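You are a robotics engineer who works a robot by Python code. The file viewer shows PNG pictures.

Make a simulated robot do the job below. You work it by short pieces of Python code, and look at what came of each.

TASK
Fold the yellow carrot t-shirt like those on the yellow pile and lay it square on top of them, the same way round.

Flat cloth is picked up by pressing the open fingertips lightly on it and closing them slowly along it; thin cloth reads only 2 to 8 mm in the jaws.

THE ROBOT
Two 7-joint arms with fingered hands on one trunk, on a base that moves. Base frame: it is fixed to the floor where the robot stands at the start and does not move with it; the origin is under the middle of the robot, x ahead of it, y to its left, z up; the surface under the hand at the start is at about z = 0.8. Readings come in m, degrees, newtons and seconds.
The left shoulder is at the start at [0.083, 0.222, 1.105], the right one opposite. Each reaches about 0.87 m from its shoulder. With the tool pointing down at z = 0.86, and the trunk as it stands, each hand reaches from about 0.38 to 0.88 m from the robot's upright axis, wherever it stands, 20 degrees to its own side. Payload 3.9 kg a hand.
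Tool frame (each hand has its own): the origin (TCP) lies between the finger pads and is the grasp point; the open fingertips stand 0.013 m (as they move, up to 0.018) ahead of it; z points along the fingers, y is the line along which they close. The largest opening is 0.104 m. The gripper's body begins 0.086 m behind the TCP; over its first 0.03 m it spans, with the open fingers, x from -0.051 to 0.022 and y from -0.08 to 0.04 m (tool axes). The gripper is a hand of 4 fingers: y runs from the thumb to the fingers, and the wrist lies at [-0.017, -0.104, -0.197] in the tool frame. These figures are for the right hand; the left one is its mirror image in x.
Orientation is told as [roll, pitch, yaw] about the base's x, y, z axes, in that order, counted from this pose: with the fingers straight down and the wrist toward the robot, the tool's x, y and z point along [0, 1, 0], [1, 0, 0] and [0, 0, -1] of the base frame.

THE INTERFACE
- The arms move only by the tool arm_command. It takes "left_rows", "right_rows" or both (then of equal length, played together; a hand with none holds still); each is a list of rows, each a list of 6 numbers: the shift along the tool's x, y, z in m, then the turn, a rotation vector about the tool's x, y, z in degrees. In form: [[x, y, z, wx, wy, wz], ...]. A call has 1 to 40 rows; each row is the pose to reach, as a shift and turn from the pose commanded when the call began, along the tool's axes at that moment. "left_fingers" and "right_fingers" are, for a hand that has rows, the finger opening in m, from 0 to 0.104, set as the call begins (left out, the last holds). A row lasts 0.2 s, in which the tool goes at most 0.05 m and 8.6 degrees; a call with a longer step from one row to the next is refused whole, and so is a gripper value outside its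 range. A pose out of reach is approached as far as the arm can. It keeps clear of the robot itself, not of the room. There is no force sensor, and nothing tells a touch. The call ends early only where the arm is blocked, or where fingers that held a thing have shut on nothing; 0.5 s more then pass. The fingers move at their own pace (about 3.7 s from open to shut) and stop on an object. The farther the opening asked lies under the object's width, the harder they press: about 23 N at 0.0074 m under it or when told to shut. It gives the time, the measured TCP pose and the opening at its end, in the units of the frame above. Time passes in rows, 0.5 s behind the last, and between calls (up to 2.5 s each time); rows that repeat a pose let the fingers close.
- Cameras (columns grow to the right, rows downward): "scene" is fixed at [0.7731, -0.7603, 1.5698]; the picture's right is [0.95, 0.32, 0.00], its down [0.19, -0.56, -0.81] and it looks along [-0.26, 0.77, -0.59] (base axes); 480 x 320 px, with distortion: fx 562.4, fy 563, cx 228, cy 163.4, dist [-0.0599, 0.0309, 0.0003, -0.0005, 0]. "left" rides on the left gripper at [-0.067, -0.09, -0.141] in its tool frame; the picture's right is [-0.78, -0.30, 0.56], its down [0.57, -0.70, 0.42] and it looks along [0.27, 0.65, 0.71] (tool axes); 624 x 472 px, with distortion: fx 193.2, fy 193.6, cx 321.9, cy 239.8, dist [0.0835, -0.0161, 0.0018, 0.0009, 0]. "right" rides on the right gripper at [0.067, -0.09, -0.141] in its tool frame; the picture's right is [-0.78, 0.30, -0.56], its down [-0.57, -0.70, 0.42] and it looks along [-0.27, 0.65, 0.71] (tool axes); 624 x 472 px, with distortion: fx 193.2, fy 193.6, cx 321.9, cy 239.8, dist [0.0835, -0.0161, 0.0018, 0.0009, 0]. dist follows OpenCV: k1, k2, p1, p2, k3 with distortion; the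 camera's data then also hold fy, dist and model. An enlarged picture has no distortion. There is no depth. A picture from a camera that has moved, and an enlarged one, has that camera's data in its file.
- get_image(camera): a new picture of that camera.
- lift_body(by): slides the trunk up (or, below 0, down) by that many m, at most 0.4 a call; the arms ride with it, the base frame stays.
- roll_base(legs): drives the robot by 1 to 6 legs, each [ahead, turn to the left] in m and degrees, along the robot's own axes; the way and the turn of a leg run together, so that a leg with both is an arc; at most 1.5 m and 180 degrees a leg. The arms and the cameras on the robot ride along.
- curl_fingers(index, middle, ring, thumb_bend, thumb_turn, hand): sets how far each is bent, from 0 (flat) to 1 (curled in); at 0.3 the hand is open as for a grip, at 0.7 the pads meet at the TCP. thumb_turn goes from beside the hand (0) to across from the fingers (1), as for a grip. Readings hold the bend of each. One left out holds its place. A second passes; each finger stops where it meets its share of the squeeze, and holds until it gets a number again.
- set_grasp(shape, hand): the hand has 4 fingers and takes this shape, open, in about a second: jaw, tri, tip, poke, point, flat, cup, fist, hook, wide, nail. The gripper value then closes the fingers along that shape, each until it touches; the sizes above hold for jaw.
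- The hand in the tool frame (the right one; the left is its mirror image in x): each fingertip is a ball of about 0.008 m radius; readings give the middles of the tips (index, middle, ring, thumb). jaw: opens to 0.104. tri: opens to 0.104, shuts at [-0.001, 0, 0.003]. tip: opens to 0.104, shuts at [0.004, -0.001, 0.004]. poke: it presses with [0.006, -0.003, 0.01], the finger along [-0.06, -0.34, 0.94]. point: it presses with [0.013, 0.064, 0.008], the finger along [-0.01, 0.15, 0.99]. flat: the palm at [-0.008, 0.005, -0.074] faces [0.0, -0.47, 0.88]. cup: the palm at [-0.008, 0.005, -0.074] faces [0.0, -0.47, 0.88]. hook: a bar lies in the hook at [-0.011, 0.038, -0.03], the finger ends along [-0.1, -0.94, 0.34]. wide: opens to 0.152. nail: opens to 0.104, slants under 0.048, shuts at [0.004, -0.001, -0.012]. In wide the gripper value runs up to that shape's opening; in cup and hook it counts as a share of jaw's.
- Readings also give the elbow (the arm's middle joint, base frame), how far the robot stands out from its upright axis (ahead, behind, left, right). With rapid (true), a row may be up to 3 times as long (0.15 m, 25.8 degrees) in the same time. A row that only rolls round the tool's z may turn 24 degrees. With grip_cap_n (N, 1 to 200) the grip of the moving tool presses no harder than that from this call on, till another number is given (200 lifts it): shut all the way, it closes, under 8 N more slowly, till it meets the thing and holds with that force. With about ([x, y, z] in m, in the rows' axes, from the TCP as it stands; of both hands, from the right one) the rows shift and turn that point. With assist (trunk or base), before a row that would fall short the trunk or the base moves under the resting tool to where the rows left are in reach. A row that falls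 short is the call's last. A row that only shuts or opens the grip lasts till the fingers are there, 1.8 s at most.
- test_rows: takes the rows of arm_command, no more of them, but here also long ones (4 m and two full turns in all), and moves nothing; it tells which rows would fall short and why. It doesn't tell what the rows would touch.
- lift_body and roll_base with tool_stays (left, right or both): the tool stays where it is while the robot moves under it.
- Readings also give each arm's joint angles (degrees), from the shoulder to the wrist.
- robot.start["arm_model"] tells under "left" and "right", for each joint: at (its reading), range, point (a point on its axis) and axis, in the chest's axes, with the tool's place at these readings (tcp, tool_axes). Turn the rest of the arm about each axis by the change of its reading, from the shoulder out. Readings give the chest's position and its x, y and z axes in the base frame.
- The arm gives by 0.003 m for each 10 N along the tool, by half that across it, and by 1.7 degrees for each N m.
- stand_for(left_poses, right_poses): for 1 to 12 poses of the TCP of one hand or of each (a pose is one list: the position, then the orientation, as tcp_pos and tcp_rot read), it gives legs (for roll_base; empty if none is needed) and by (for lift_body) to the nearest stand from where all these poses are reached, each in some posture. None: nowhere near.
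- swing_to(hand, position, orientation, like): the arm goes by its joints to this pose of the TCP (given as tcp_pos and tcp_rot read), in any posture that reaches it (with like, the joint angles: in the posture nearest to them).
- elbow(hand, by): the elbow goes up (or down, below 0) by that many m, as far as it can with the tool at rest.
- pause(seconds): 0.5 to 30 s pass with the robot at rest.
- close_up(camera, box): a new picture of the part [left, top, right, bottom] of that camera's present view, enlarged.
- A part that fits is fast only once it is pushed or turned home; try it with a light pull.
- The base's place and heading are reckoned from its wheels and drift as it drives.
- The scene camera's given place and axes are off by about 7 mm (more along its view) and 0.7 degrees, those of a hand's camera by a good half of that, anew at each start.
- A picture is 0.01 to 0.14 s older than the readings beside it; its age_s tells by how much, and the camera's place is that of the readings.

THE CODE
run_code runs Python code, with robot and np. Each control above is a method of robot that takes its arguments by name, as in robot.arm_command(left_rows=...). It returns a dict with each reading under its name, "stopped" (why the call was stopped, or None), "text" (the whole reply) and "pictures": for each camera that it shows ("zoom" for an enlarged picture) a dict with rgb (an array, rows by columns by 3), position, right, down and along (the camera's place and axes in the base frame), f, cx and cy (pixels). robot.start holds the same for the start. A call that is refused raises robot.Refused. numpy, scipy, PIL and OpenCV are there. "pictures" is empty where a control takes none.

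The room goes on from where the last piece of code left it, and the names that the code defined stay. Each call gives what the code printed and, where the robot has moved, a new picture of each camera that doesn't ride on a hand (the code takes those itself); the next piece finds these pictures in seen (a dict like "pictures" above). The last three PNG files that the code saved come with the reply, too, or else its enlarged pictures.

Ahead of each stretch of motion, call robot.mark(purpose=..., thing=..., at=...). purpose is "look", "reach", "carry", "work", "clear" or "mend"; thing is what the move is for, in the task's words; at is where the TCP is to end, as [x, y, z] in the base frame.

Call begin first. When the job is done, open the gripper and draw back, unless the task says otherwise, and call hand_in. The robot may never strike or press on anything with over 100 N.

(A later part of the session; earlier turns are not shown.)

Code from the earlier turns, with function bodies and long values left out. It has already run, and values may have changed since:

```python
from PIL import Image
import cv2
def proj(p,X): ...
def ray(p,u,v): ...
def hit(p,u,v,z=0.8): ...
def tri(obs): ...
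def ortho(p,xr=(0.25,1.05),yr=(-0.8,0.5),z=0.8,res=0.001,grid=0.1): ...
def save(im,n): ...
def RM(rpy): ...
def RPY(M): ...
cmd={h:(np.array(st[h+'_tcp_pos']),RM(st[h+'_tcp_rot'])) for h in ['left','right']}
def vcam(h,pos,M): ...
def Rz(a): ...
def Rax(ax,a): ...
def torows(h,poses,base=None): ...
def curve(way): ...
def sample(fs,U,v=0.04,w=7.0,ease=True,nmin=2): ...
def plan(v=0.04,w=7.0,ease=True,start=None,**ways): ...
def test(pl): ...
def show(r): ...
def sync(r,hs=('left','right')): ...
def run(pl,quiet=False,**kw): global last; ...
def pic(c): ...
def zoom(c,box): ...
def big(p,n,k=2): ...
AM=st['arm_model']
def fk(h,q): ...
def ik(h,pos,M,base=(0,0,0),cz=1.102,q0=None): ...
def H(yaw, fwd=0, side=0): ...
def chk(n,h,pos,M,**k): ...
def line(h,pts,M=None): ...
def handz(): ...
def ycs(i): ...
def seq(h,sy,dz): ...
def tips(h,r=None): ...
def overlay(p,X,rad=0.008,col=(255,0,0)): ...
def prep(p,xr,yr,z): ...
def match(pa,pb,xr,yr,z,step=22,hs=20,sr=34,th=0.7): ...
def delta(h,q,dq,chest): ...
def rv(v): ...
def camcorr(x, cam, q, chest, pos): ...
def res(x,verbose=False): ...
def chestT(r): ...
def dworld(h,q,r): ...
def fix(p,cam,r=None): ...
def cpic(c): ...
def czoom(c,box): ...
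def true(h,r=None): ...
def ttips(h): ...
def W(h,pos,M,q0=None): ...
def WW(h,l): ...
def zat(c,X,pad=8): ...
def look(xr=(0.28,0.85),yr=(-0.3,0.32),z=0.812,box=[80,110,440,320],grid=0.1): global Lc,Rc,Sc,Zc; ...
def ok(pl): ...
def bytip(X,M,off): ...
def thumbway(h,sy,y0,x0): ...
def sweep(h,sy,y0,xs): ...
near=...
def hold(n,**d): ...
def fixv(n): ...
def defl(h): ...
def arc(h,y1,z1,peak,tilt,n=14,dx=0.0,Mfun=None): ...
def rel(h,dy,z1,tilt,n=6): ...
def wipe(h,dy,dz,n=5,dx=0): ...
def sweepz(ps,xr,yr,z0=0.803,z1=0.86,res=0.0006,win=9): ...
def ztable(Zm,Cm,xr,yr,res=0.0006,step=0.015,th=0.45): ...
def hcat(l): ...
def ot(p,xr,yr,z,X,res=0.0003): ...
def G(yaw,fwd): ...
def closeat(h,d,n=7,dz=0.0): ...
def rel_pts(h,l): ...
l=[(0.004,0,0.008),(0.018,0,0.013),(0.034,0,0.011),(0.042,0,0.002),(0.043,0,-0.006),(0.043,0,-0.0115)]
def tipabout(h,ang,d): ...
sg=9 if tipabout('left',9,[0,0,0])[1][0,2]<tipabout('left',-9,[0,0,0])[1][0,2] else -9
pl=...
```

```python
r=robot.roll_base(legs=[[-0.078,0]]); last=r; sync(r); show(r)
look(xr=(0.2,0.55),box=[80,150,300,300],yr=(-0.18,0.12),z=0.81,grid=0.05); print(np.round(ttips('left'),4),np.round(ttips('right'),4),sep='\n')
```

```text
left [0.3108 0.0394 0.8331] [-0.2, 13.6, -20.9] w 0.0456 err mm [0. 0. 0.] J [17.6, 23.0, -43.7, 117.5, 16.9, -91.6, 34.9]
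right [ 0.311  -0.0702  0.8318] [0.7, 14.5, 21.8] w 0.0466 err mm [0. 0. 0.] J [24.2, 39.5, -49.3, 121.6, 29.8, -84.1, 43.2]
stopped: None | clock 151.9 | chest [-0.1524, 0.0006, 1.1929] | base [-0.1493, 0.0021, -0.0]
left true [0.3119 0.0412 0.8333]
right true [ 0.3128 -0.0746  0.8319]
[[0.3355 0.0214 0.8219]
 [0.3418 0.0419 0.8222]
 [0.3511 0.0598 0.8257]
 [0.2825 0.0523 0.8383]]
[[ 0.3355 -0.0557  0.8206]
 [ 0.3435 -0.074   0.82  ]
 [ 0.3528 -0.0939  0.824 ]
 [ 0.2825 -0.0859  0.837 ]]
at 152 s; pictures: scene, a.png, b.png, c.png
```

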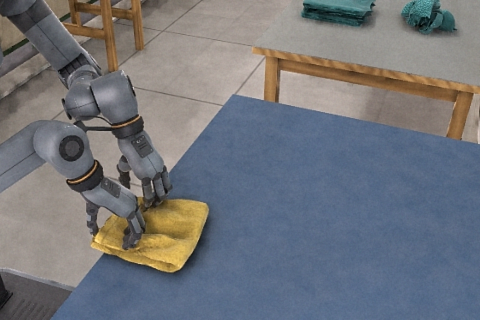

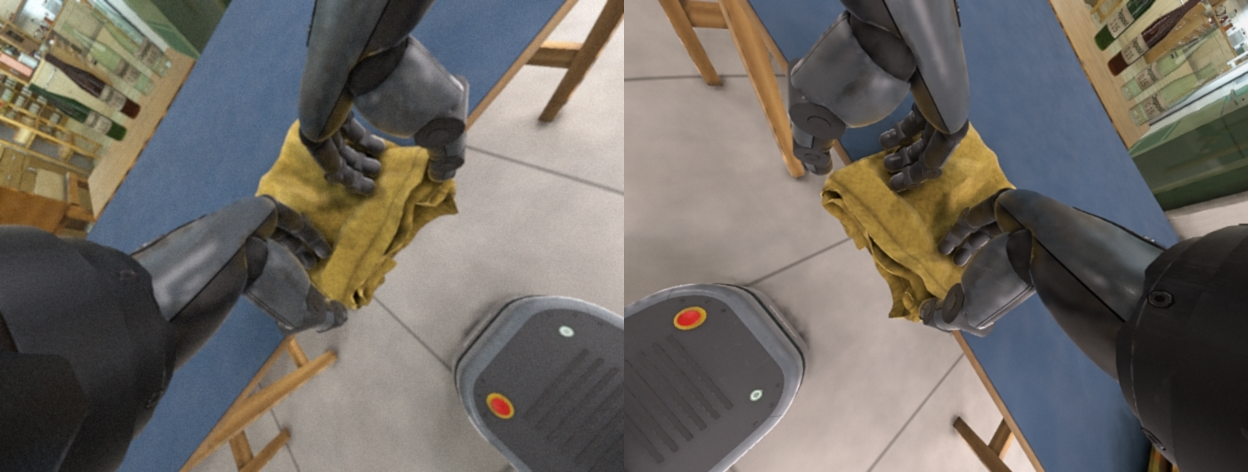

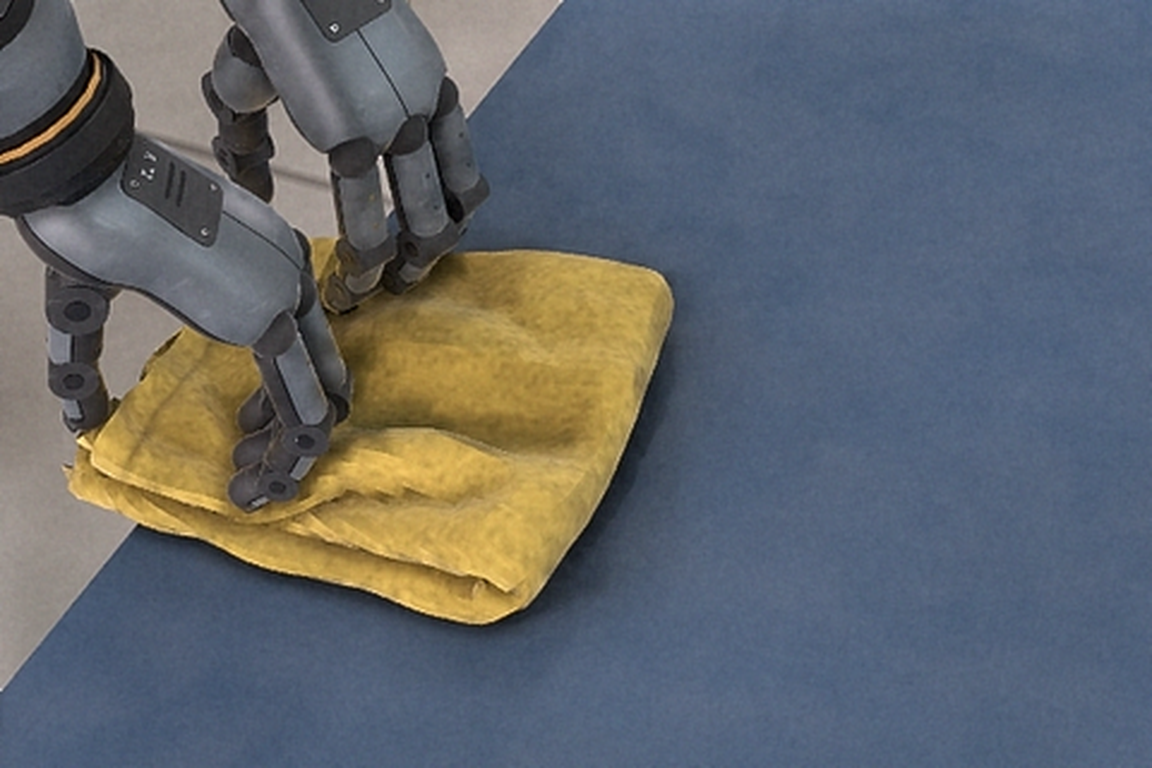

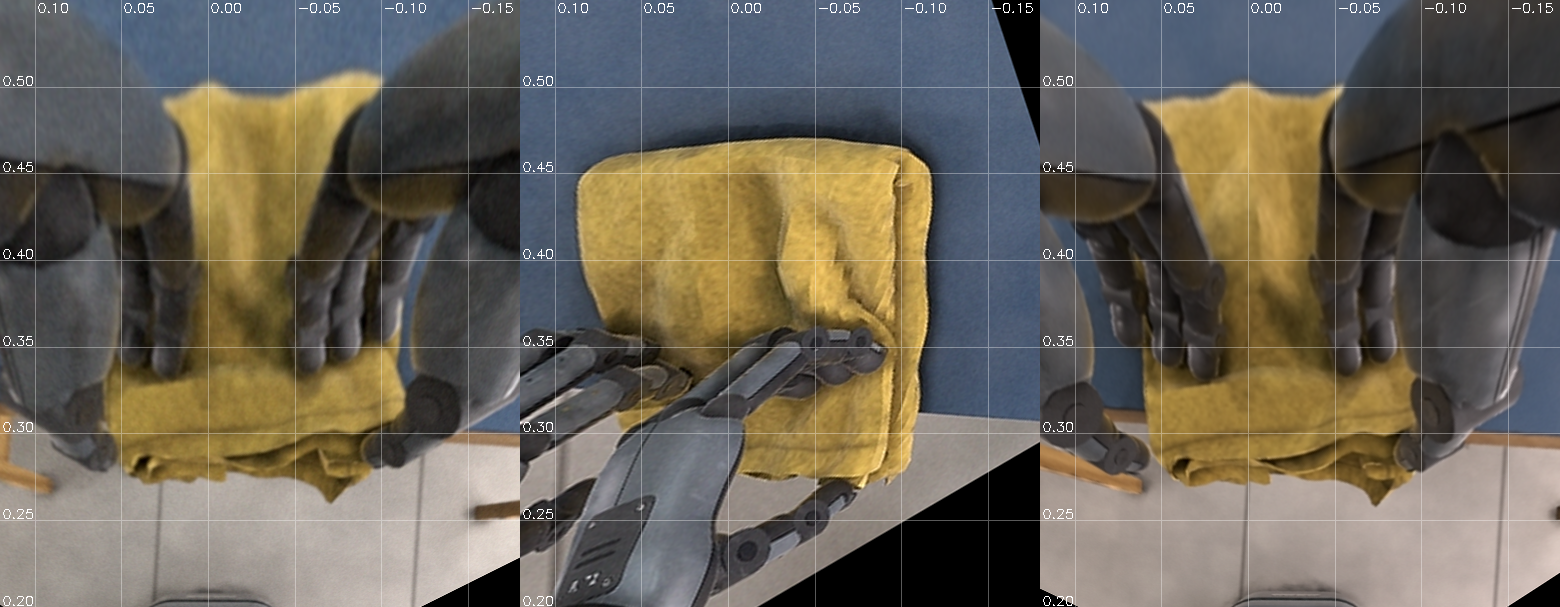

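```python
def preclamp(f=78,x=0.228,yaw=14):
    o={}
    for h,sy,y in (('left',1,0.043),('right',-1,-0.078)):
        p0=true(h)[0]
        o[h]=WW(h,[([p0[0]-0.006,p0[1],0.862],G(-sy*21,-9)),([0.255,y,0.875],G(-sy*19,22)),([x,y,0.845],G(-sy*16,55)),([x,y,0.795],G(-sy*yaw,f))])
    return o
pl=plan(**preclamp(),v=0.03,w=7.5); g=ok(pl)
for cz in (1.19,1.05,0.98):
    q=last['left_joint angles']
    for f,x,z in ((22,0.255,0.875),(55,0.228,0.845),(78,0.228,0.795),(78,0.29,0.805)):
        q,e,pts=ik('left',[x,0.06,z],G(-15,f),base=(-0.152,0,0),cz=cz,q0=q); print(cz,f,round(e,1),np.round(q),np.round(pts[3],2),np.round(pts[5],2))
```

```text
15 rows ok
1.19 22 0.0 [-12.  36. -51. 137. -31. -58.  51.] [-0.13  0.37  0.94] [0.09 0.12 1.02]
1.19 55 0.1 [ -18.   46.  -52.  115. -105.  -45.  124.] [-0.15  0.41  0.98] [0.02 0.13 0.87]
1.19 78 0.0 [  -6.   37.  -60.   86. -128.  -73.  149.] [-0.1   0.37  0.94] [0.03 0.13 0.73]
1.19 78 0.0 [  -0.   35.  -57.   83. -125.  -68.  151.] [-0.07  0.37  0.94] [0.09 0.13 0.74]
1.05 22 23.9 [-20. -20. -53. 141. -43. -80.  -2.] [-0.15  0.1   0.79] [0.11 0.09 1.02]
1.05 55 0.0 [-58.   2. -46. 141. -47.   2.  19.] [-0.32  0.18  0.88] [0.02 0.13 0.87]
1.05 78 0.0 [-55.  -7. -34. 118. -30.  43.   6.] [-0.3   0.14  0.86] [0.03 0.13 0.73]
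1.05 78 0.0 [-43. -10. -30. 115. -30.  35.   8.] [-0.25  0.14  0.82] [0.09 0.13 0.74]
0.98 22 27.2 [   8.  -20.  -44.  141.  -39. -106.    2.] [-0.03  0.1   0.72] [0.11 0.09 1.03]
0.98 55 24.5 [-63.  -9. -45. 141. -87.  12.  55.] [-0.31  0.12  0.82] [0.03 0.12 0.84]
0.98 78 0.0 [-63. -12. -39. 128. -47.  39.  18.] [-0.31  0.11  0.82] [0.03 0.13 0.73]
0.98 78 0.0 [-48. -15. -33. 124. -48.  30.  23.] [-0.25  0.11  0.77] [0.09 0.13 0.74]
at 152 s; pictures: scene
```

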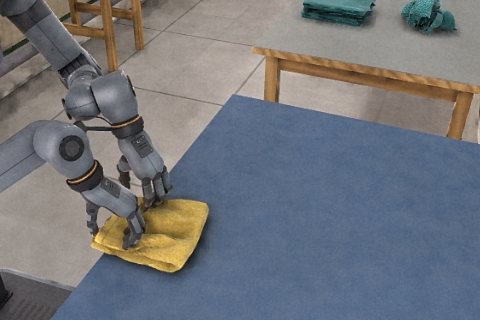

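```python
robot.mark(purpose='reach',thing='collar end of the folded t-shirt',at=[0.29,-0.078,0.8])
r=run(pl,left_fingers=0.09,right_fingers=0.09)
Lc,Rc=cpic('left'),cpic('right'); save(hcat([Lc['rgb'],Rc['rgb']]),'a.png'); Zc=czoom('scene',[50,160,250,300]); big(Zc,'b.png',2.4)
X=[[x,y,z] for x in (0.27,0.32) for y in (-0.115,0.075) for z in (0.745,0.84)]
zl,zr=zat('left',X),zat('right',X); save(np.array(Image.fromarray(hcat([zl['rgb'],zr['rgb']])).resize((1560,589),Image.LANCZOS)),'c.png')
print(np.round(ttips('left'),4),np.round(ttips('right'),4),sep='\n')
```

```text
left [0.2249 0.0401 0.7947] [-1.7, -78.0, -12.8] w 0.0907 err mm [-0.2 -0.   0. ] J [-10.3, 30.9, -54.8, 84.0, -134.5, -70.7, 150.4]
right [ 0.2328 -0.0783  0.7944] [2.1, -77.9, 11.7] w 0.09 err mm [-0.1  0.5 -0. ] J [-10.5, 35.7, -53.2, 85.4, -132.5, -71.2, 153.4]
stopped: None | clock 155.4 | chest [-0.1523, 0.0006, 1.1924] | base [-0.1493, 0.0021, -0.0]
[[0.2389 0.0275 0.8465]
 [0.2454 0.0496 0.8455]
 [0.2479 0.073  0.8467]
 [0.22   0.0448 0.7416]]
[[ 0.2403 -0.0624  0.8443]
 [ 0.2444 -0.0855  0.8449]
 [ 0.2478 -0.1087  0.845 ]
 [ 0.2203 -0.0806  0.74  ]]
at 155 s; pictures: scene, a.png, b.png, c.png
```

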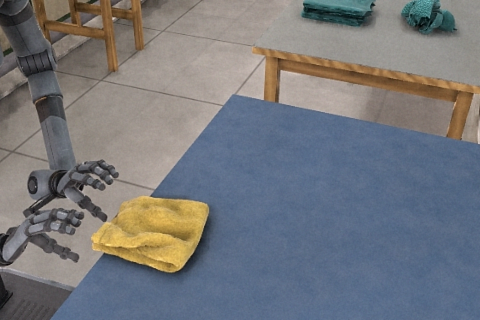

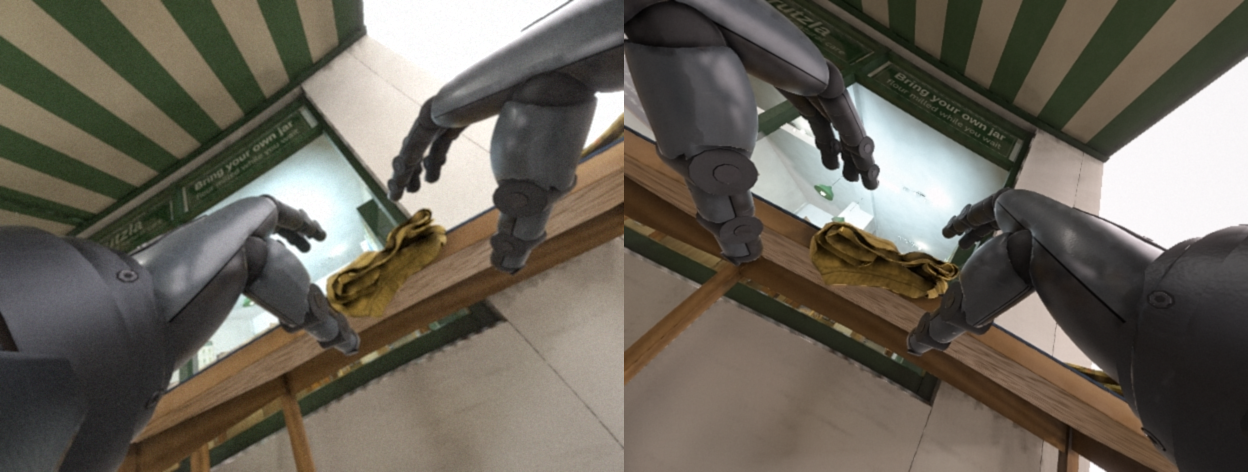

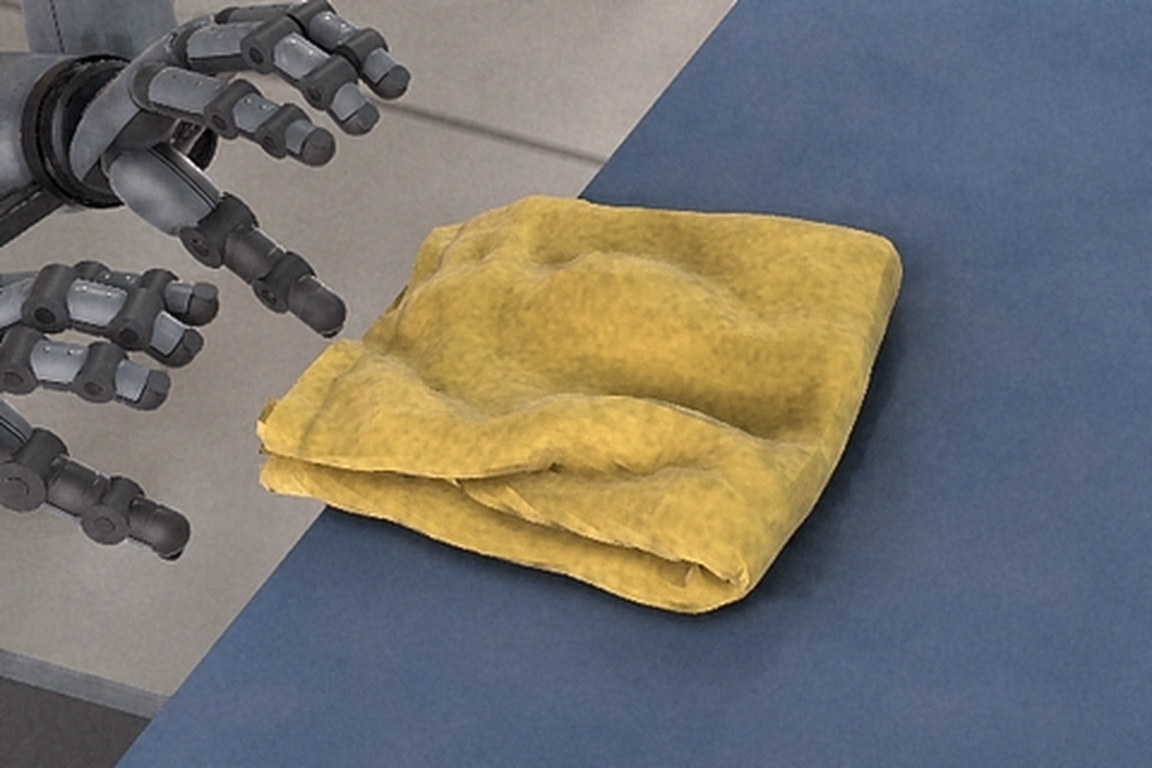

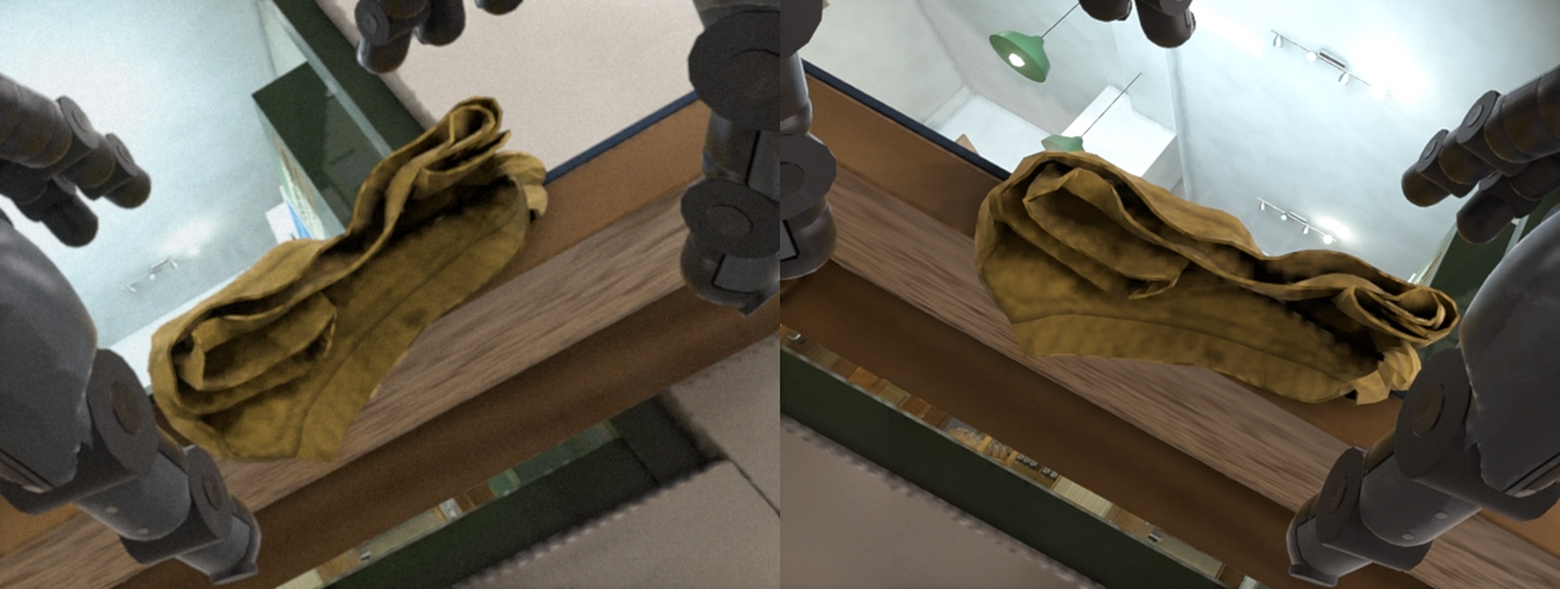

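```python
def LR(a_,b_): return [(zl,a_[0]/1.25,a_[1]/1.25),(zr,(b_[0]-780)/1.25,b_[1]/1.25)]
for k,v in {'neck L':LR((332,461),(1028,357)),'flap tip':LR((326,357),(1150,293)),'flap in':LR((205,320),(1025,199)),'hem R corner':LR((497,100),(1456,302)),'R flap loop':LR((412,186),(1336,293)),'neck R':LR((528,232),(1357,404))}.items():
    print(k,*[np.round(q,4) for q in tri(v)])
print('hem R corner w scene',tri([(zr,(1456-780)/1.25,302/1.25),(Zc,265/2.4,440/2.4)]))
# table top edge (upper border of the blue mat) at z=0.805, and lower border of the board
for n,p,uv in (('L',zl,(560,165)),('L',zl,(690,93)),('R',zr,(30,62)),('R',zr,(220,170))):
    d=ray(p,uv[0]/1.25,uv[1]/1.25); print(n,'top edge',np.round(hit(p,uv[0]/1.25,uv[1]/1.25,0.805),4),np.round(d,2))
for uv in ((327,507),(120,765),(583,197),(735,2)): print('scene edge',np.round(hit(Zc,uv[0]/2.4,uv[1]/2.4,0.805),4))
save(hcat([overlay(zl,np.r_[ttips('left'),ttips('right')]),overlay(zr,np.r_[ttips('left'),ttips('right')])]),'a.png')
save(cv2.resize(overlay(Zc,np.r_[ttips('left'),ttips('right')]),None,fx=2,fy=2),'b.png')
print(zl['position'],zr['position'])
```

```text
neck L [0.2773 0.0133 0.7464] [0.0009 0.0009]
flap tip [ 0.2863 -0.0022  0.7785] [0.0021 0.0021]
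flap in [0.2235 0.0235 0.7797] [0.0072 0.0072]
hem R corner [ 0.267  -0.0936  0.8222] [0.0023 0.0023]
R flap loop [ 0.2764 -0.0562  0.81  ] [0.0008 0.0008]
neck R [ 0.2907 -0.082   0.7825] [0.0003 0.0003]
hem R corner w scene (array([ 0.28711441, -0.10072014,  0.83042381]), [0.004063971495916488, 0.004063971495916476])
L top edge [ 0.3202 -0.121   0.805 ] [ 0.86 -0.45  0.23]
L top edge [ 0.3175 -0.1747  0.805 ] [ 0.79 -0.58  0.21]
R top edge [0.3354 0.1735 0.805 ] [0.76 0.62 0.2 ]
R top edge [0.3372 0.0887 0.805 ] [0.87 0.44 0.22]
scene edge [ 0.3103 -0.1066  0.805 ]
scene edge [ 0.3024 -0.2292  0.805 ]
scene edge [0.3247 0.0764 0.805 ]
scene edge [0.3322 0.2164 0.805 ]
[0.0569451  0.01687106 0.73418694] [ 0.06132494 -0.05269851  0.7338185 ]
at 155 s; pictures: a.png, b.png
```

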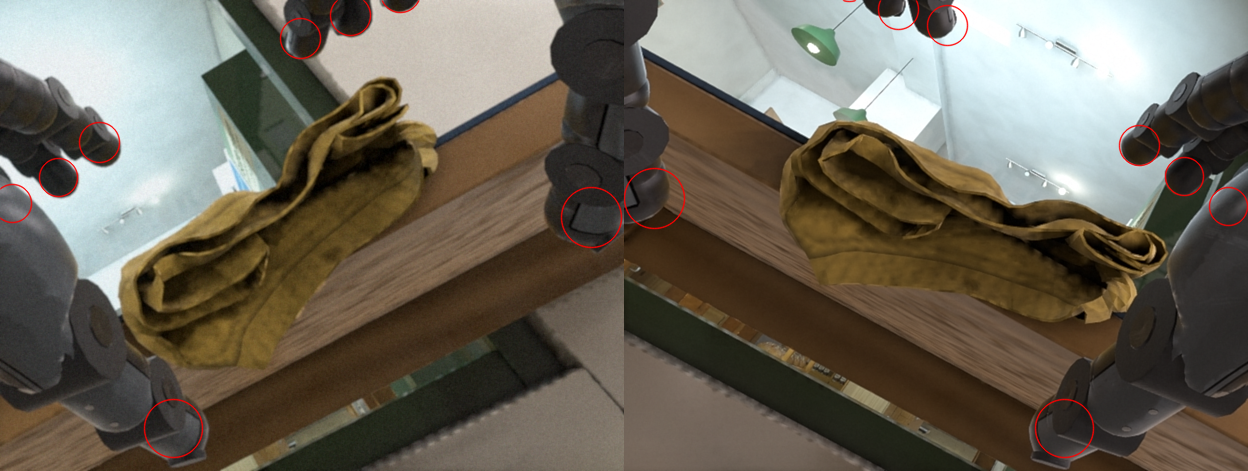

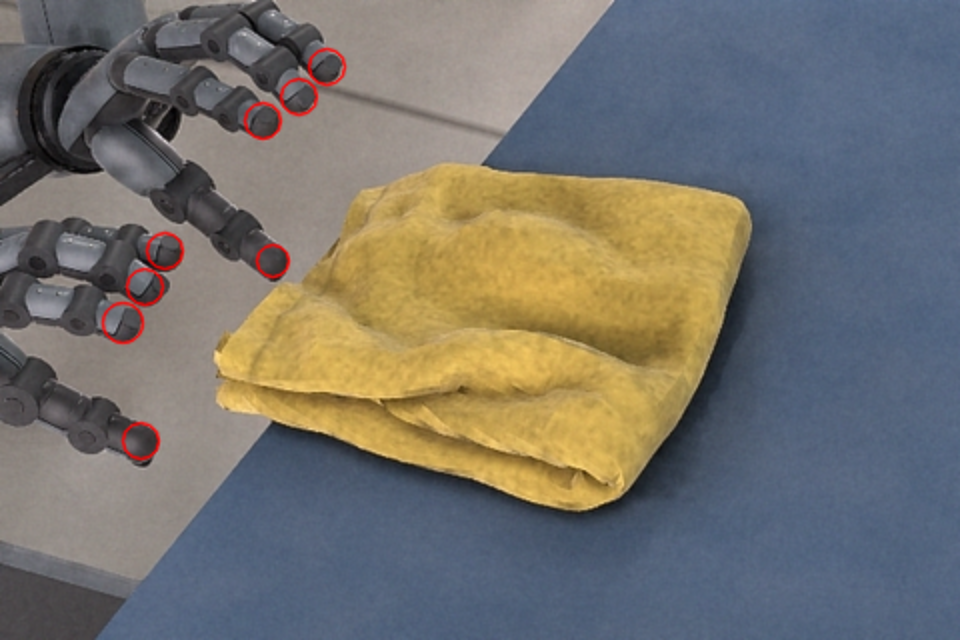

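```python
def edgez(p,u,v):
    d=ray(p,u,v); o=p['position']; t=(0.3185+0.075*o[1]-o[0])/(d[0]-0.075*d[1]); return o+t*d
print(edgez(zr,120/1.25,115/1.25),edgez(zr,70/1.25,170/1.25),edgez(zl,620/1.25,135/1.25),edgez(zl,620/1.25,228/1.25))
THO=[0,-0.0605,0.001]
ML,MR=G(-12,88),G(12,86)
pl=plan(left=[W('left',*bytip([0.25,0.044,0.724],G(-13,85),THO)),W('left',*bytip([0.316,0.043,0.724],ML,THO))],right=[W('right',*bytip([0.25,-0.081,0.745],G(13,84),THO)),W('right',*bytip([0.304,-0.081,0.748],MR,THO))],v=0.018)
if ok(pl):
    r=run(pl,left_fingers=0.104,right_fingers=0.104)
    X=[[x,y,z] for x in (0.28,0.32) for y in (-0.115,0.075) for z in (0.73,0.85)]
    zl,zr=zat('left',X),zat('right',X); save(np.array(Image.fromarray(hcat([zl['rgb'],zr['rgb']])).resize((1560,589),Image.LANCZOS)),'c.png')
    Zc=czoom('scene',[50,160,250,300]); big(Zc,'b.png',2)
    print(np.round(ttips('left'),4),np.round(ttips('right'),4),sep='\n')
```

```text
[0.32808229 0.12776392 0.80224662] [0.32781989 0.12426515 0.77500807] [ 0.30811727 -0.13843642  0.801019  ] [ 0.30984216 -0.11543787  0.77258962]
7 rows ok
left [0.3143 0.0395 0.7838] [-1.4, -87.7, -11.2] w 0.1027 err mm [-0.1 -0.3  0.5] J [5.2, 20.5, -54.0, 60.1, -134.2, -81.1, 158.4]
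right [ 0.3119 -0.0802  0.8105] [16.6, -85.7, -4.7] w 0.0974 err mm [ 0.2 -0.5 -0. ] J [-0.6, 28.6, -49.4, 73.6, -133.5, -74.6, 158.7]
stopped: None | clock 157.3 | chest [-0.1523, 0.0006, 1.1926] | base [-0.1493, 0.0021, -0.0]
[[0.32   0.0296 0.8407]
 [0.3258 0.0521 0.8434]
 [0.328  0.0759 0.845 ]
 [0.3156 0.0423 0.7248]]
[[ 0.3121 -0.0684  0.8671]
 [ 0.318  -0.0902  0.8679]
 [ 0.3194 -0.114   0.8683]
 [ 0.3047 -0.082   0.7494]]
at 158 s; pictures: scene, c.png, b.png
```

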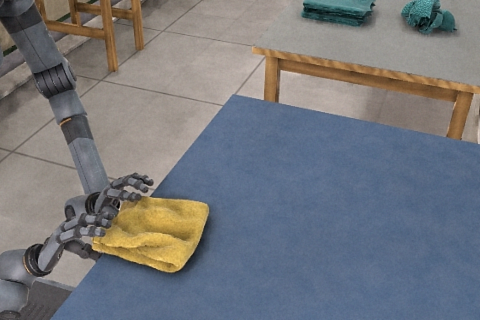

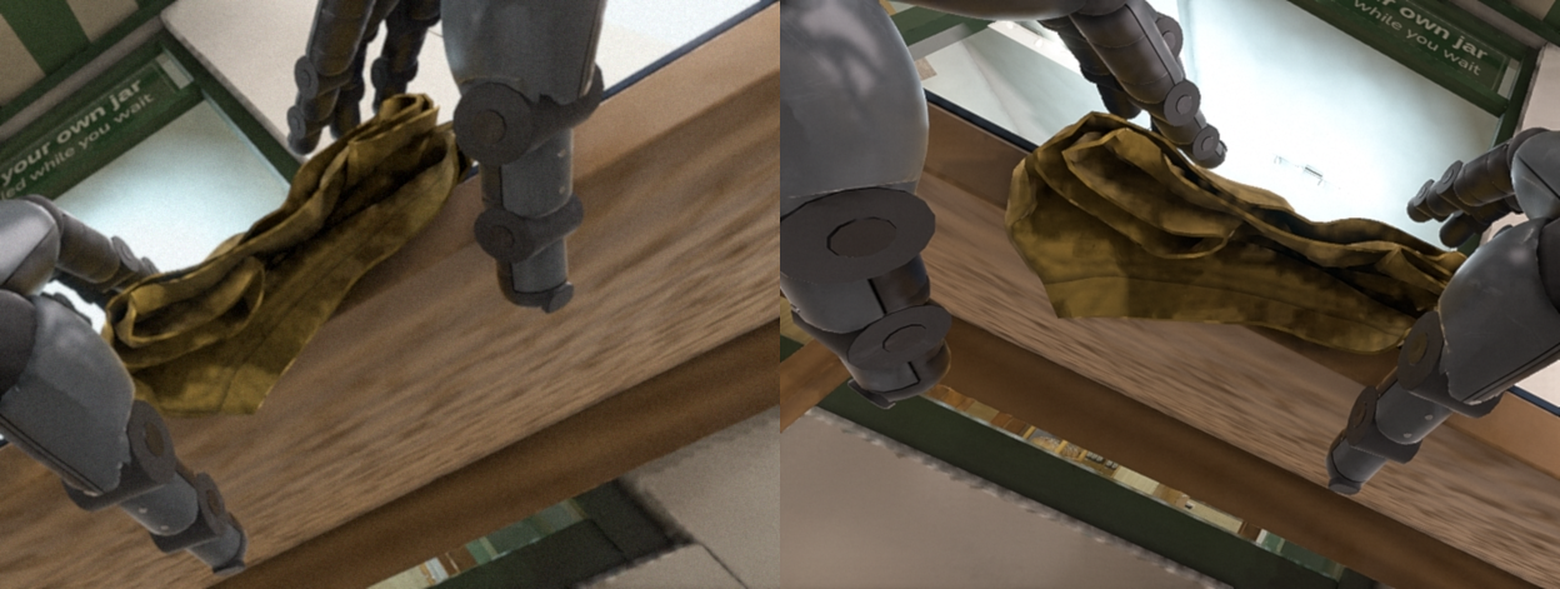

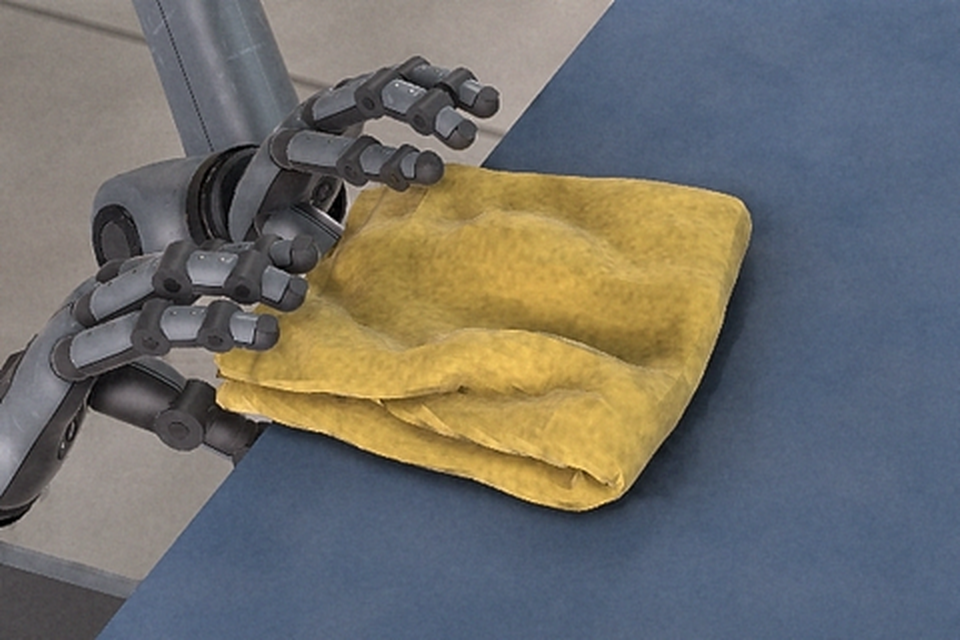

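```python
pLt,pRt=true('left')[0],true('right')[0]; print(pLt,pRt)
def topt(h,pts):
    p0=true(h)[0]; return [(cmd[h][0]+np.array([x,p0[1],z])-p0,cmd[h][1]) for x,z in pts]
pl={'left':topt('left',[(0.316,0.791),(0.309,0.798),(0.302,0.805),(0.301,0.812),(0.301,0.818),(0.301,0.822),(0.301,0.824),(0.301,0.825)]),
    'right':topt('right',[(0.299,0.810),(0.292,0.812),(0.291,0.816),(0.291,0.820),(0.291,0.823),(0.291,0.825),(0.291,0.826),(0.291,0.827)])}
def lowlook():
    global zl,zr,Zc
    X=[[x,y,z] for x in (0.27,0.32) for y in (-0.115,0.075) for z in (0.77,0.86)]
    zl,zr=zat('left',X),zat('right',X); save(np.array(Image.fromarray(hcat([zl['rgb'],zr['rgb']])).resize((1560,589),Image.LANCZOS)),'c.png')
    Zc=czoom('scene',[50,160,230,285]); big(Zc,'b.png',2.2)
    print(np.round(ttips('left'),4),np.round(ttips('right'),4),sep='\n')
if ok(pl):
    r=run(pl,left_fingers=0.04,right_fingers=0.04); lowlook()
```

```text
[0.31716144 0.04261631 0.78520238] [ 0.30736237 -0.08091288  0.80842818]
8 rows ok
left [0.2978 0.0391 0.8227] [-0.6, -87.7, -11.9] w 0.0396 err mm [-0.5 -0.7 -0.4] J [1.6, 26.4, -54.7, 74.1, -132.2, -76.7, 152.5]
right [ 0.2955 -0.0805  0.8289] [16.3, -85.6, -4.4] w 0.0389 err mm [ 0.1 -0.8 -0.2] J [-3.3, 31.7, -49.9, 80.6, -132.4, -73.3, 155.7]
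stopped: None | clock 162.6 | chest [-0.1523, 0.0006, 1.1926] | base [-0.1493, 0.0021, -0.0]
[[0.3036 0.0324 0.8519]
 [0.3077 0.0515 0.852 ]
 [0.3092 0.0733 0.8515]
 [0.3028 0.0413 0.7948]]
[[ 0.2956 -0.0716  0.8545]
 [ 0.2993 -0.0909  0.855 ]
 [ 0.3007 -0.1124  0.8552]
 [ 0.2923 -0.0802  0.799 ]]
at 163 s; pictures: scene, c.png, b.png
```

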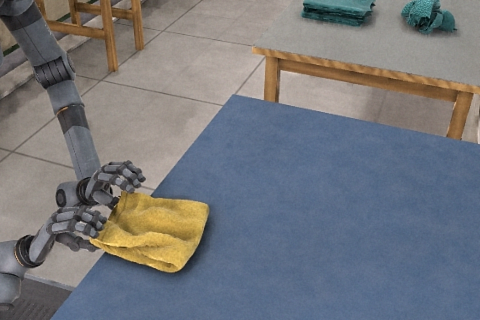

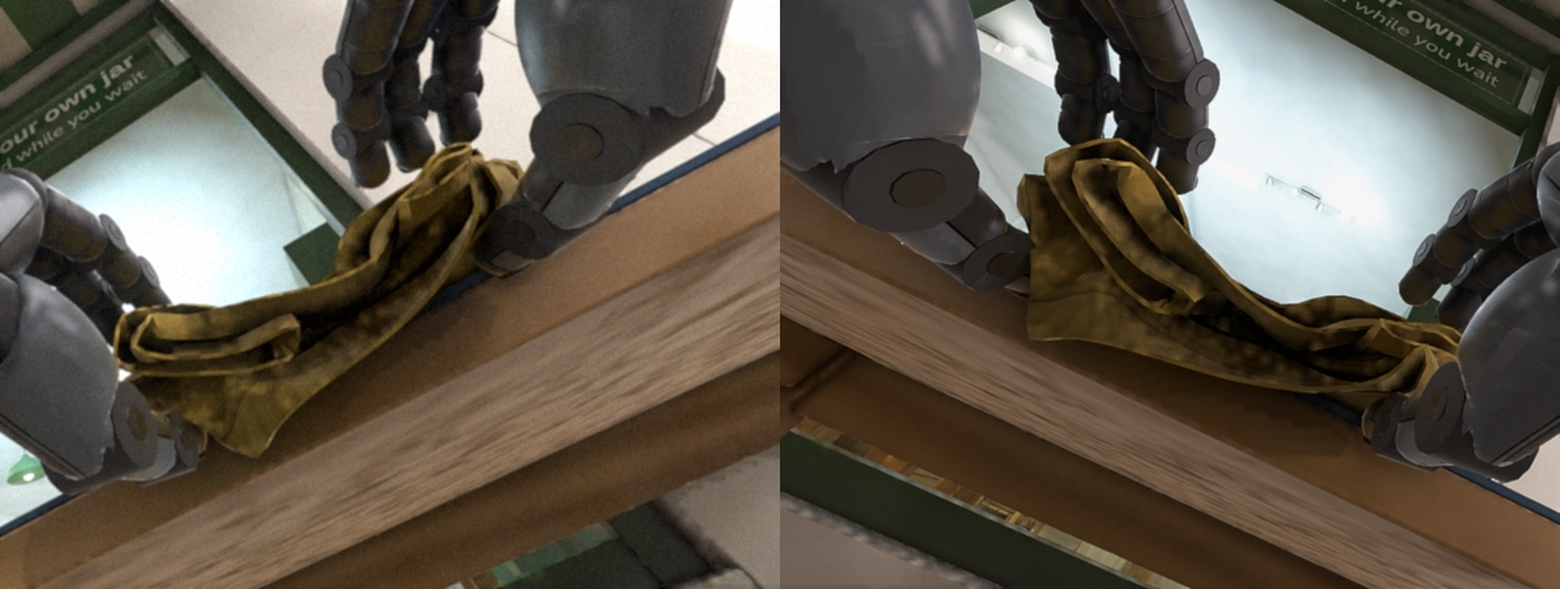

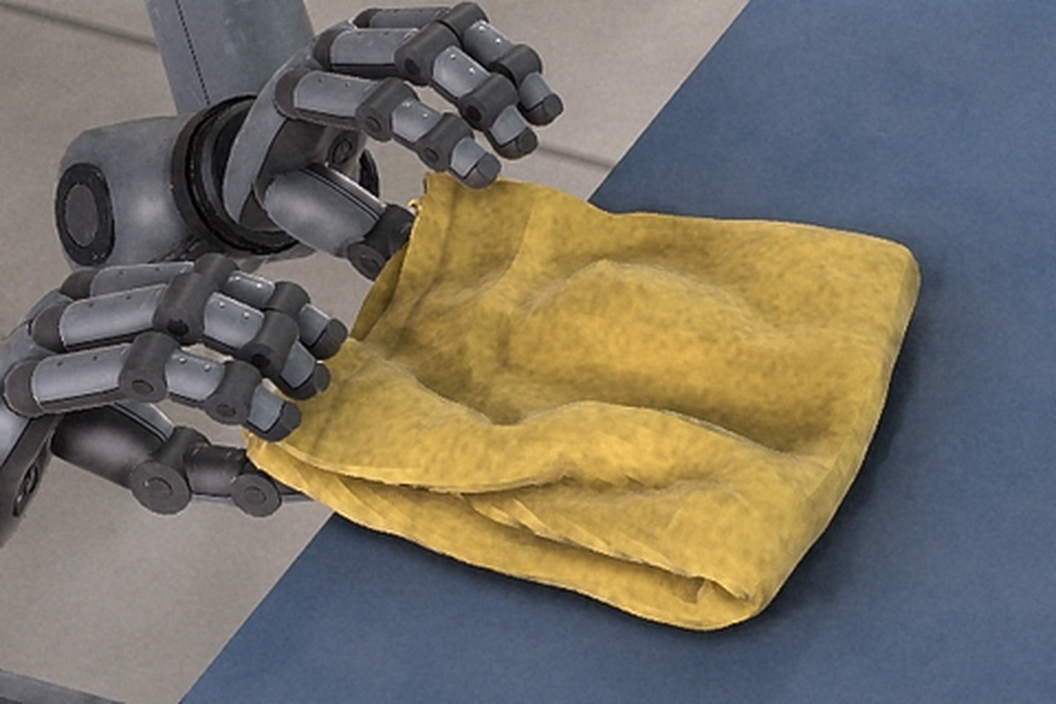

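```python
pl={h:[(cmd[h][0]+[dx,0,0.001],cmd[h][1]) for dx in (0,0.001,0.002,0.003,0.004,0.004,0.004)] for h in ('left','right')}
r=run(pl,left_fingers=0.0,right_fingers=0.0); print(r['left_fingertips'],r['right_fingertips']); lowlook()
```

```text
left [0.3018 0.0395 0.8241] [-1.2, -87.7, -11.3] w 0.0 err mm [-0.5 -0.3  0. ] J [2.1, 26.3, -54.5, 73.9, -131.9, -76.4, 152.6]
right [ 0.2992 -0.0799  0.8298] [16.6, -85.6, -4.7] w 0.0 err mm [-0.2 -0.2 -0.3] J [-3.3, 31.2, -49.1, 80.4, -133.0, -72.7, 156.1]
stopped: None | clock 164.7 | chest [-0.1523, 0.0006, 1.1924] | base [-0.1493, 0.0021, -0.0]
[[-0.0067, 0.006, 0.0057], [0.011, 0.005, 0.0051], [0.029, 0.0, 0.0003], [0.0004, -0.0152, 0.0039]] [[0.0079, 0.0098, 0.0051], [-0.0104, 0.0108, 0.0046], [-0.0299, 0.0056, -0.0006], [0.0002, -0.0131, 0.0047]]
[[0.3089 0.0346 0.831 ]
 [0.312  0.052  0.8301]
 [0.311  0.0707 0.8253]
 [0.3079 0.0421 0.8099]]
[[ 0.2989 -0.0717  0.8375]
 [ 0.3023 -0.0897  0.8385]
 [ 0.3008 -0.11    0.8336]
 [ 0.2985 -0.0796  0.8147]]
at 166 s; pictures: scene, c.png, b.png
```

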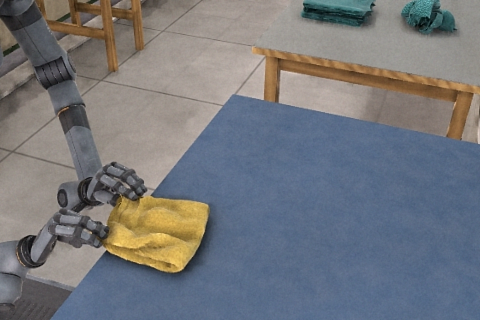

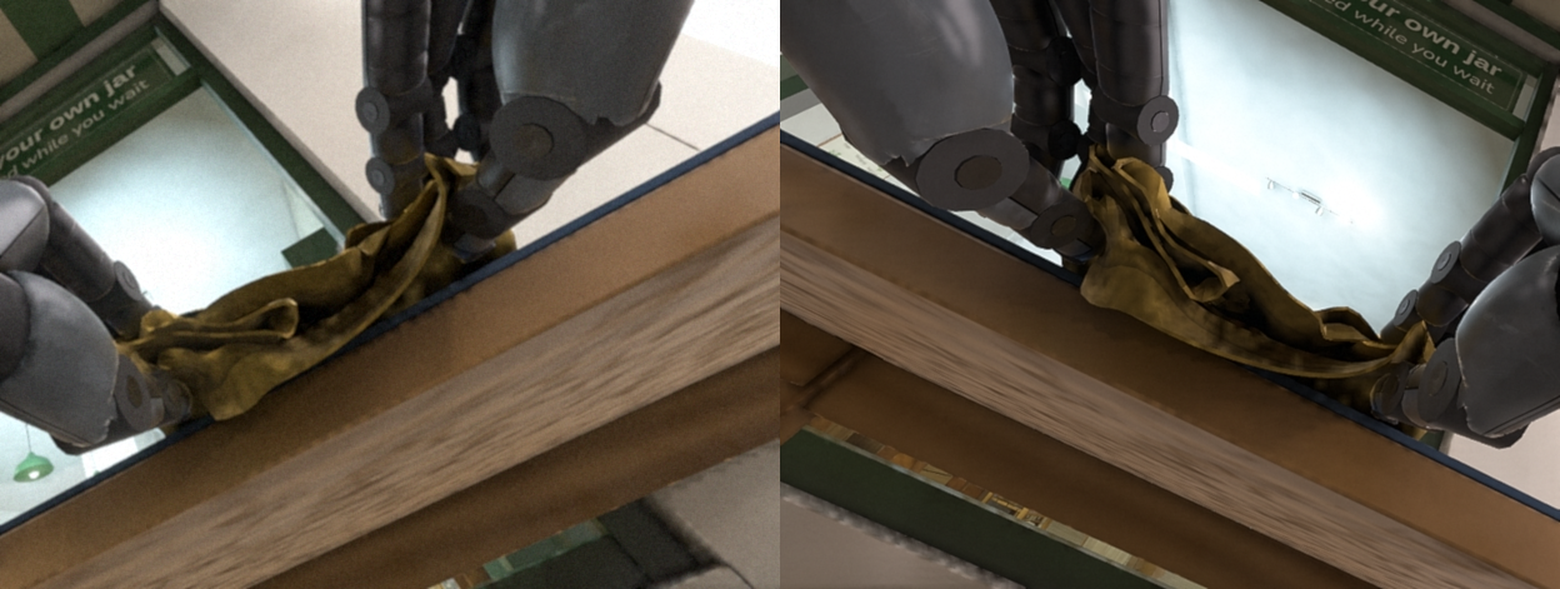

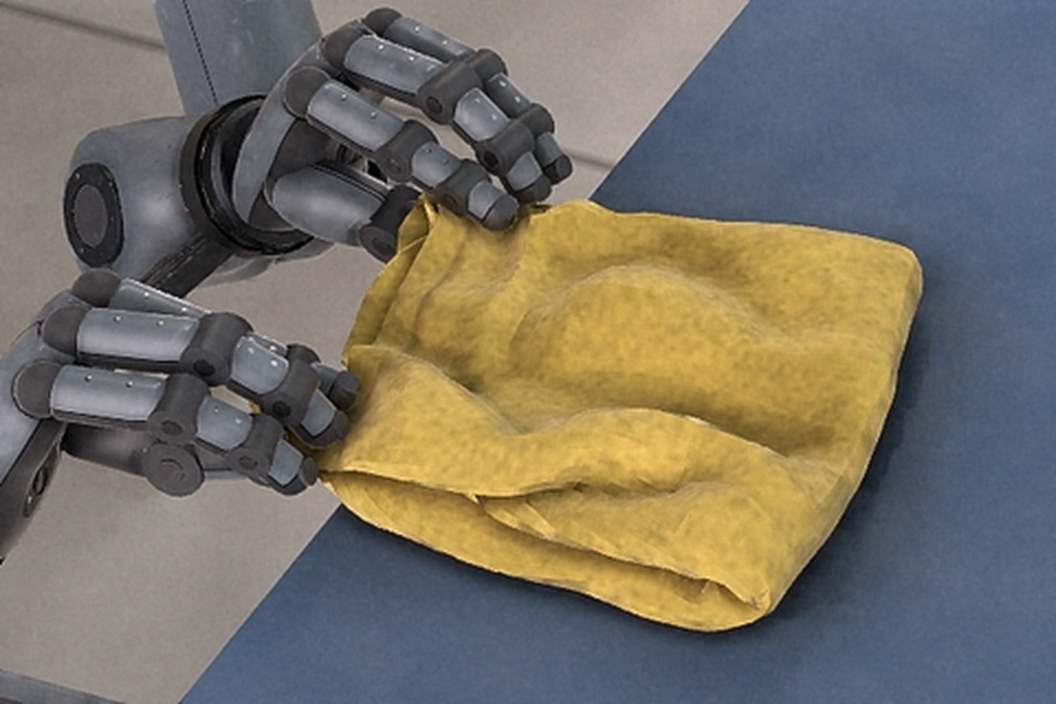

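```python
T0={h:true(h) for h in ('left','right')}; c0=(T0['left'][0]+T0['right'][0])/2; dd=T0['left'][0]-T0['right'][0]; psi0=np.degrees(np.arctan2(-dd[0],dd[1])); print(c0,dd,psi0)
def pair(c,psi,fwd,roll=0):
    T=Rz(psi)@Rax([1,0,0],roll)@Rax([0,1,0],87-fwd)@Rz(-psi0)
    return {h:(np.array(c,float)+T@(T0[h][0]-c0),T@T0[h][1]) for h in T0}
lay=[([0.4115,-0.43,1.05],-90,10),([0.4115,-0.50,0.985],-90,-10),([0.4115,-0.603,0.89],-90,-38),([0.4115,-0.68,0.90],-90,-25)]
for turn,ch,cz in ((-55,0.26,1.19),(-60,0.27,1.19),(-60,0.27,1.27),(-65,0.26,1.27)):
    b=(-0.152+ch*np.cos(np.radians(turn/2)),ch*np.sin(np.radians(turn/2)),turn); print('base',np.round(b,3),cz)
    for h in ('left','right'):
        q=AM[h]['at']
        for c_,ps,f in lay:
            q,e,pts=ik(h,*pair(c_,ps,f)[h],base=b,cz=cz,q0=q); B=Rz(turn)
            print('  ',h,f,round(e,1),np.round(q).astype(int),'elb',np.round(pts[3],2),'wr loc',np.round(B.T@(pts[5]-[b[0],b[1],0]),2))
```

```text
[ 0.29969126 -0.0191209   0.82666482] [ 0.00966364  0.1230033  -0.00285039] -4.492161135346094
base [  0.079  -0.12  -55.   ] 1.19
   left 10 0.0 [ 15  41  -3 141  58 -86  17] elb [ 0.51 -0.03  0.98] wr loc [0.39 0.26 1.22]
   left -10 0.0 [ 34  35 -22 118  55 -96  20] elb [ 0.52 -0.13  1.01] wr loc [0.5  0.18 1.19]
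   left -38 0.0 [ 64  13 -40  55  56 -97  10] elb [ 0.46 -0.29  1.08] wr loc [0.67 0.06 1.11]
   left -25 0.0 [ 73   7 -40  37  57 -81   3] elb [ 0.43 -0.32  1.12] wr loc [0.7  0.05 1.12]
   right 10 0.0 [  97   37  -84  140   60 -112  158] elb [ 0.07 -0.58  1.27] wr loc [0.26 0.06 1.22]
   right -10 0.0 [ 84  54 -84 135  57 -87 143] elb [-0.03 -0.61  1.23] wr loc [ 0.37 -0.02  1.19]
   right -38 0.0 [ 68  57 -77 107  80 -65 110] elb [-0.07 -0.61  1.17] wr loc [ 0.54 -0.14  1.1 ]
   right -25 0.0 [ 71  57 -79 102  70 -64 107] elb [-0.06 -0.61  1.18] wr loc [ 0.56 -0.15  1.11]
base [  0.082  -0.135 -60.   ] 1.19
   left 10 16.4 [  16   13   10  141   48 -112    2] elb [ 0.42 -0.15  0.93] wr loc [0.38 0.31 1.22]
   left -10 0.0 [  24   17   -6  123   38 -112    8] elb [ 0.45 -0.18  0.95] wr loc [0.47 0.23 1.19]
   left -38 0.0 [  50   12  -21   68   37 -108    7] elb [ 0.44 -0.3   1.03] wr loc [0.65 0.13 1.11]
   left -25 0.0 [ 57   9 -21  57  38 -92   4] elb [ 0.44 -0.33  1.06] wr loc [0.67 0.11 1.12]
   right 10 0.0 [  99   30  -83  137   59 -112  157] elb [ 0.06 -0.58  1.27] wr loc [0.24 0.09 1.22]
   right -10 0.0 [ 85  46 -83 133  57 -88 143] elb [-0.03 -0.61  1.22] wr loc [0.36 0.02 1.19]
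   right -38 0.0 [ 69  49 -76 105  78 -67 110] elb [-0.07 -0.61  1.16] wr loc [ 0.53 -0.08  1.1 ]
   right -25 0.0 [ 72  50 -79 100  69 -66 107] elb [-0.07 -0.61  1.17] wr loc [ 0.56 -0.1   1.11]
base [  0.082  -0.135 -60.   ] 1.27
   left 10 0.0 [   8  -18   11  141   18 -111  -29] elb [ 0.27 -0.18  1.  ] wr loc [0.35 0.3  1.22]
   left -10 0.0 [  18  -12    4  115    7 -109  -21] elb [ 0.31 -0.22  1.01] wr loc [0.47 0.23 1.19]
   left -38 0.0 [  48   -4   -1   54   10 -100   -8] elb [ 0.38 -0.31  1.09] wr loc [0.65 0.13 1.11]
   left -25 0.0 [ 56  -4   0  43  14 -84  -8] elb [ 0.38 -0.34  1.13] wr loc [0.67 0.11 1.12]
   right 10 0.0 [  88   25  -93  134   44 -112  159] elb [ 0.07 -0.58  1.28] wr loc [0.24 0.09 1.22]
   right -10 0.0 [ 78  42 -92 128  44 -84 145] elb [-0.02 -0.61  1.26] wr loc [0.36 0.02 1.19]
   right -38 0.0 [ 64  44 -82  99  72 -60 109] elb [-0.06 -0.6   1.2 ] wr loc [ 0.53 -0.08  1.1 ]
   right -25 0.0 [ 67  45 -84  93  62 -59 108] elb [-0.05 -0.6   1.21] wr loc [ 0.56 -0.1   1.11]
base [  0.067  -0.14  -65.   ] 1.27
   left 10 10.2 [-63 100  42 141  68 -20  31] elb [0.54 0.03 1.34] wr loc [0.34 0.35 1.22]
   left -10 0.0 [-63 137  42 122  86 -21  40] elb [ 0.55 -0.14  1.4 ] wr loc [0.45 0.29 1.19]
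   left -38 143.3 [-63 144  38 118  83 -18  51] elb [ 0.54 -0.17  1.41] wr loc [0.46 0.28 1.18]
   left -25 170.8 [-63 144  38 115  65 -11  66] elb [ 0.54 -0.17  1.41] wr loc [0.48 0.28 1.19]
   right 10 0.0 [  86   17  -91  127   41 -112  153] elb [ 0.05 -0.57  1.26] wr loc [0.23 0.12 1.22]
   right -10 0.0 [ 75  32 -88 121  43 -87 140] elb [-0.03 -0.59  1.23] wr loc [0.36 0.06 1.19]
   right -38 0.0 [ 63  33 -77  90  69 -65 105] elb [-0.06 -0.58  1.17] wr loc [ 0.54 -0.02  1.1 ]
   right -25 0.0 [ 66  33 -79  85  61 -63 104] elb [-0.06 -0.59  1.19] wr loc [ 0.57 -0.03  1.11]
at 166 s; pictures: none, as the robot has not moved
```

```python
def pairways(l,q0=None):
    out={'left':[],'right':[]}
    for c_,ps,f in l:
        for h,(p,M) in pair(c_,ps,f).items(): out[h].append(W(h,p,M))
    return out
pl=plan(**pairways([([0.318,-0.019,0.885],-4.5,72),([0.362,-0.015,0.975],-7,38),([0.375,-0.005,1.055],-14,3)]),v=0.025,w=6)
if ok(pl):
    robot.mark(purpose='carry',thing='folded yellow carrot t-shirt',at=[0.35,-0.605,0.89])
    r=run(pl); Lc,Rc=cpic('left'),cpic('right'); save(hcat([Lc['rgb'],Rc['rgb']]),'a.png'); Zc=czoom('scene',[60,20,300,260]); big(Zc,'b.png',2.6)
    print(true('left')[0],true('right')[0],r['left_fingertips'],r['right_fingertips'])
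```

```text
17 rows ok
left [0.387  0.0531 1.0541] [-7.8, -4.2, -14.7] w 0.0 err mm [-0.4 -0.2  0.5] J [34.6, 22.9, -25.0, 126.1, 27.2, -100.5, 40.0]
right [ 0.3601 -0.0577  1.0565] [16.6, -1.5, -11.7] w 0.0 err mm [ 0.  -0.4 -0.1] J [29.7, 12.2, -27.4, 130.2, 6.4, -111.9, 58.9]
stopped: None | clock 170.1 | chest [-0.1521, 0.0005, 1.1925] | base [-0.1493, 0.0021, -0.0]
[0.3875177  0.0540106  1.05484163] [ 0.36147828 -0.06569503  1.05502859] [[-0.0081, 0.0045, 0.0033], [0.0109, 0.0051, 0.0043], [0.029, 0.0, 0.0003], [0.004, -0.0127, 0.0027]] [[0.0073, 0.0029, 0.0035], [-0.0111, 0.0061, 0.0053], [-0.0289, 0.0008, -0.0007], [-0.0021, -0.0157, 0.0036]]
at 171 s; pictures: scene, a.png, b.png
```

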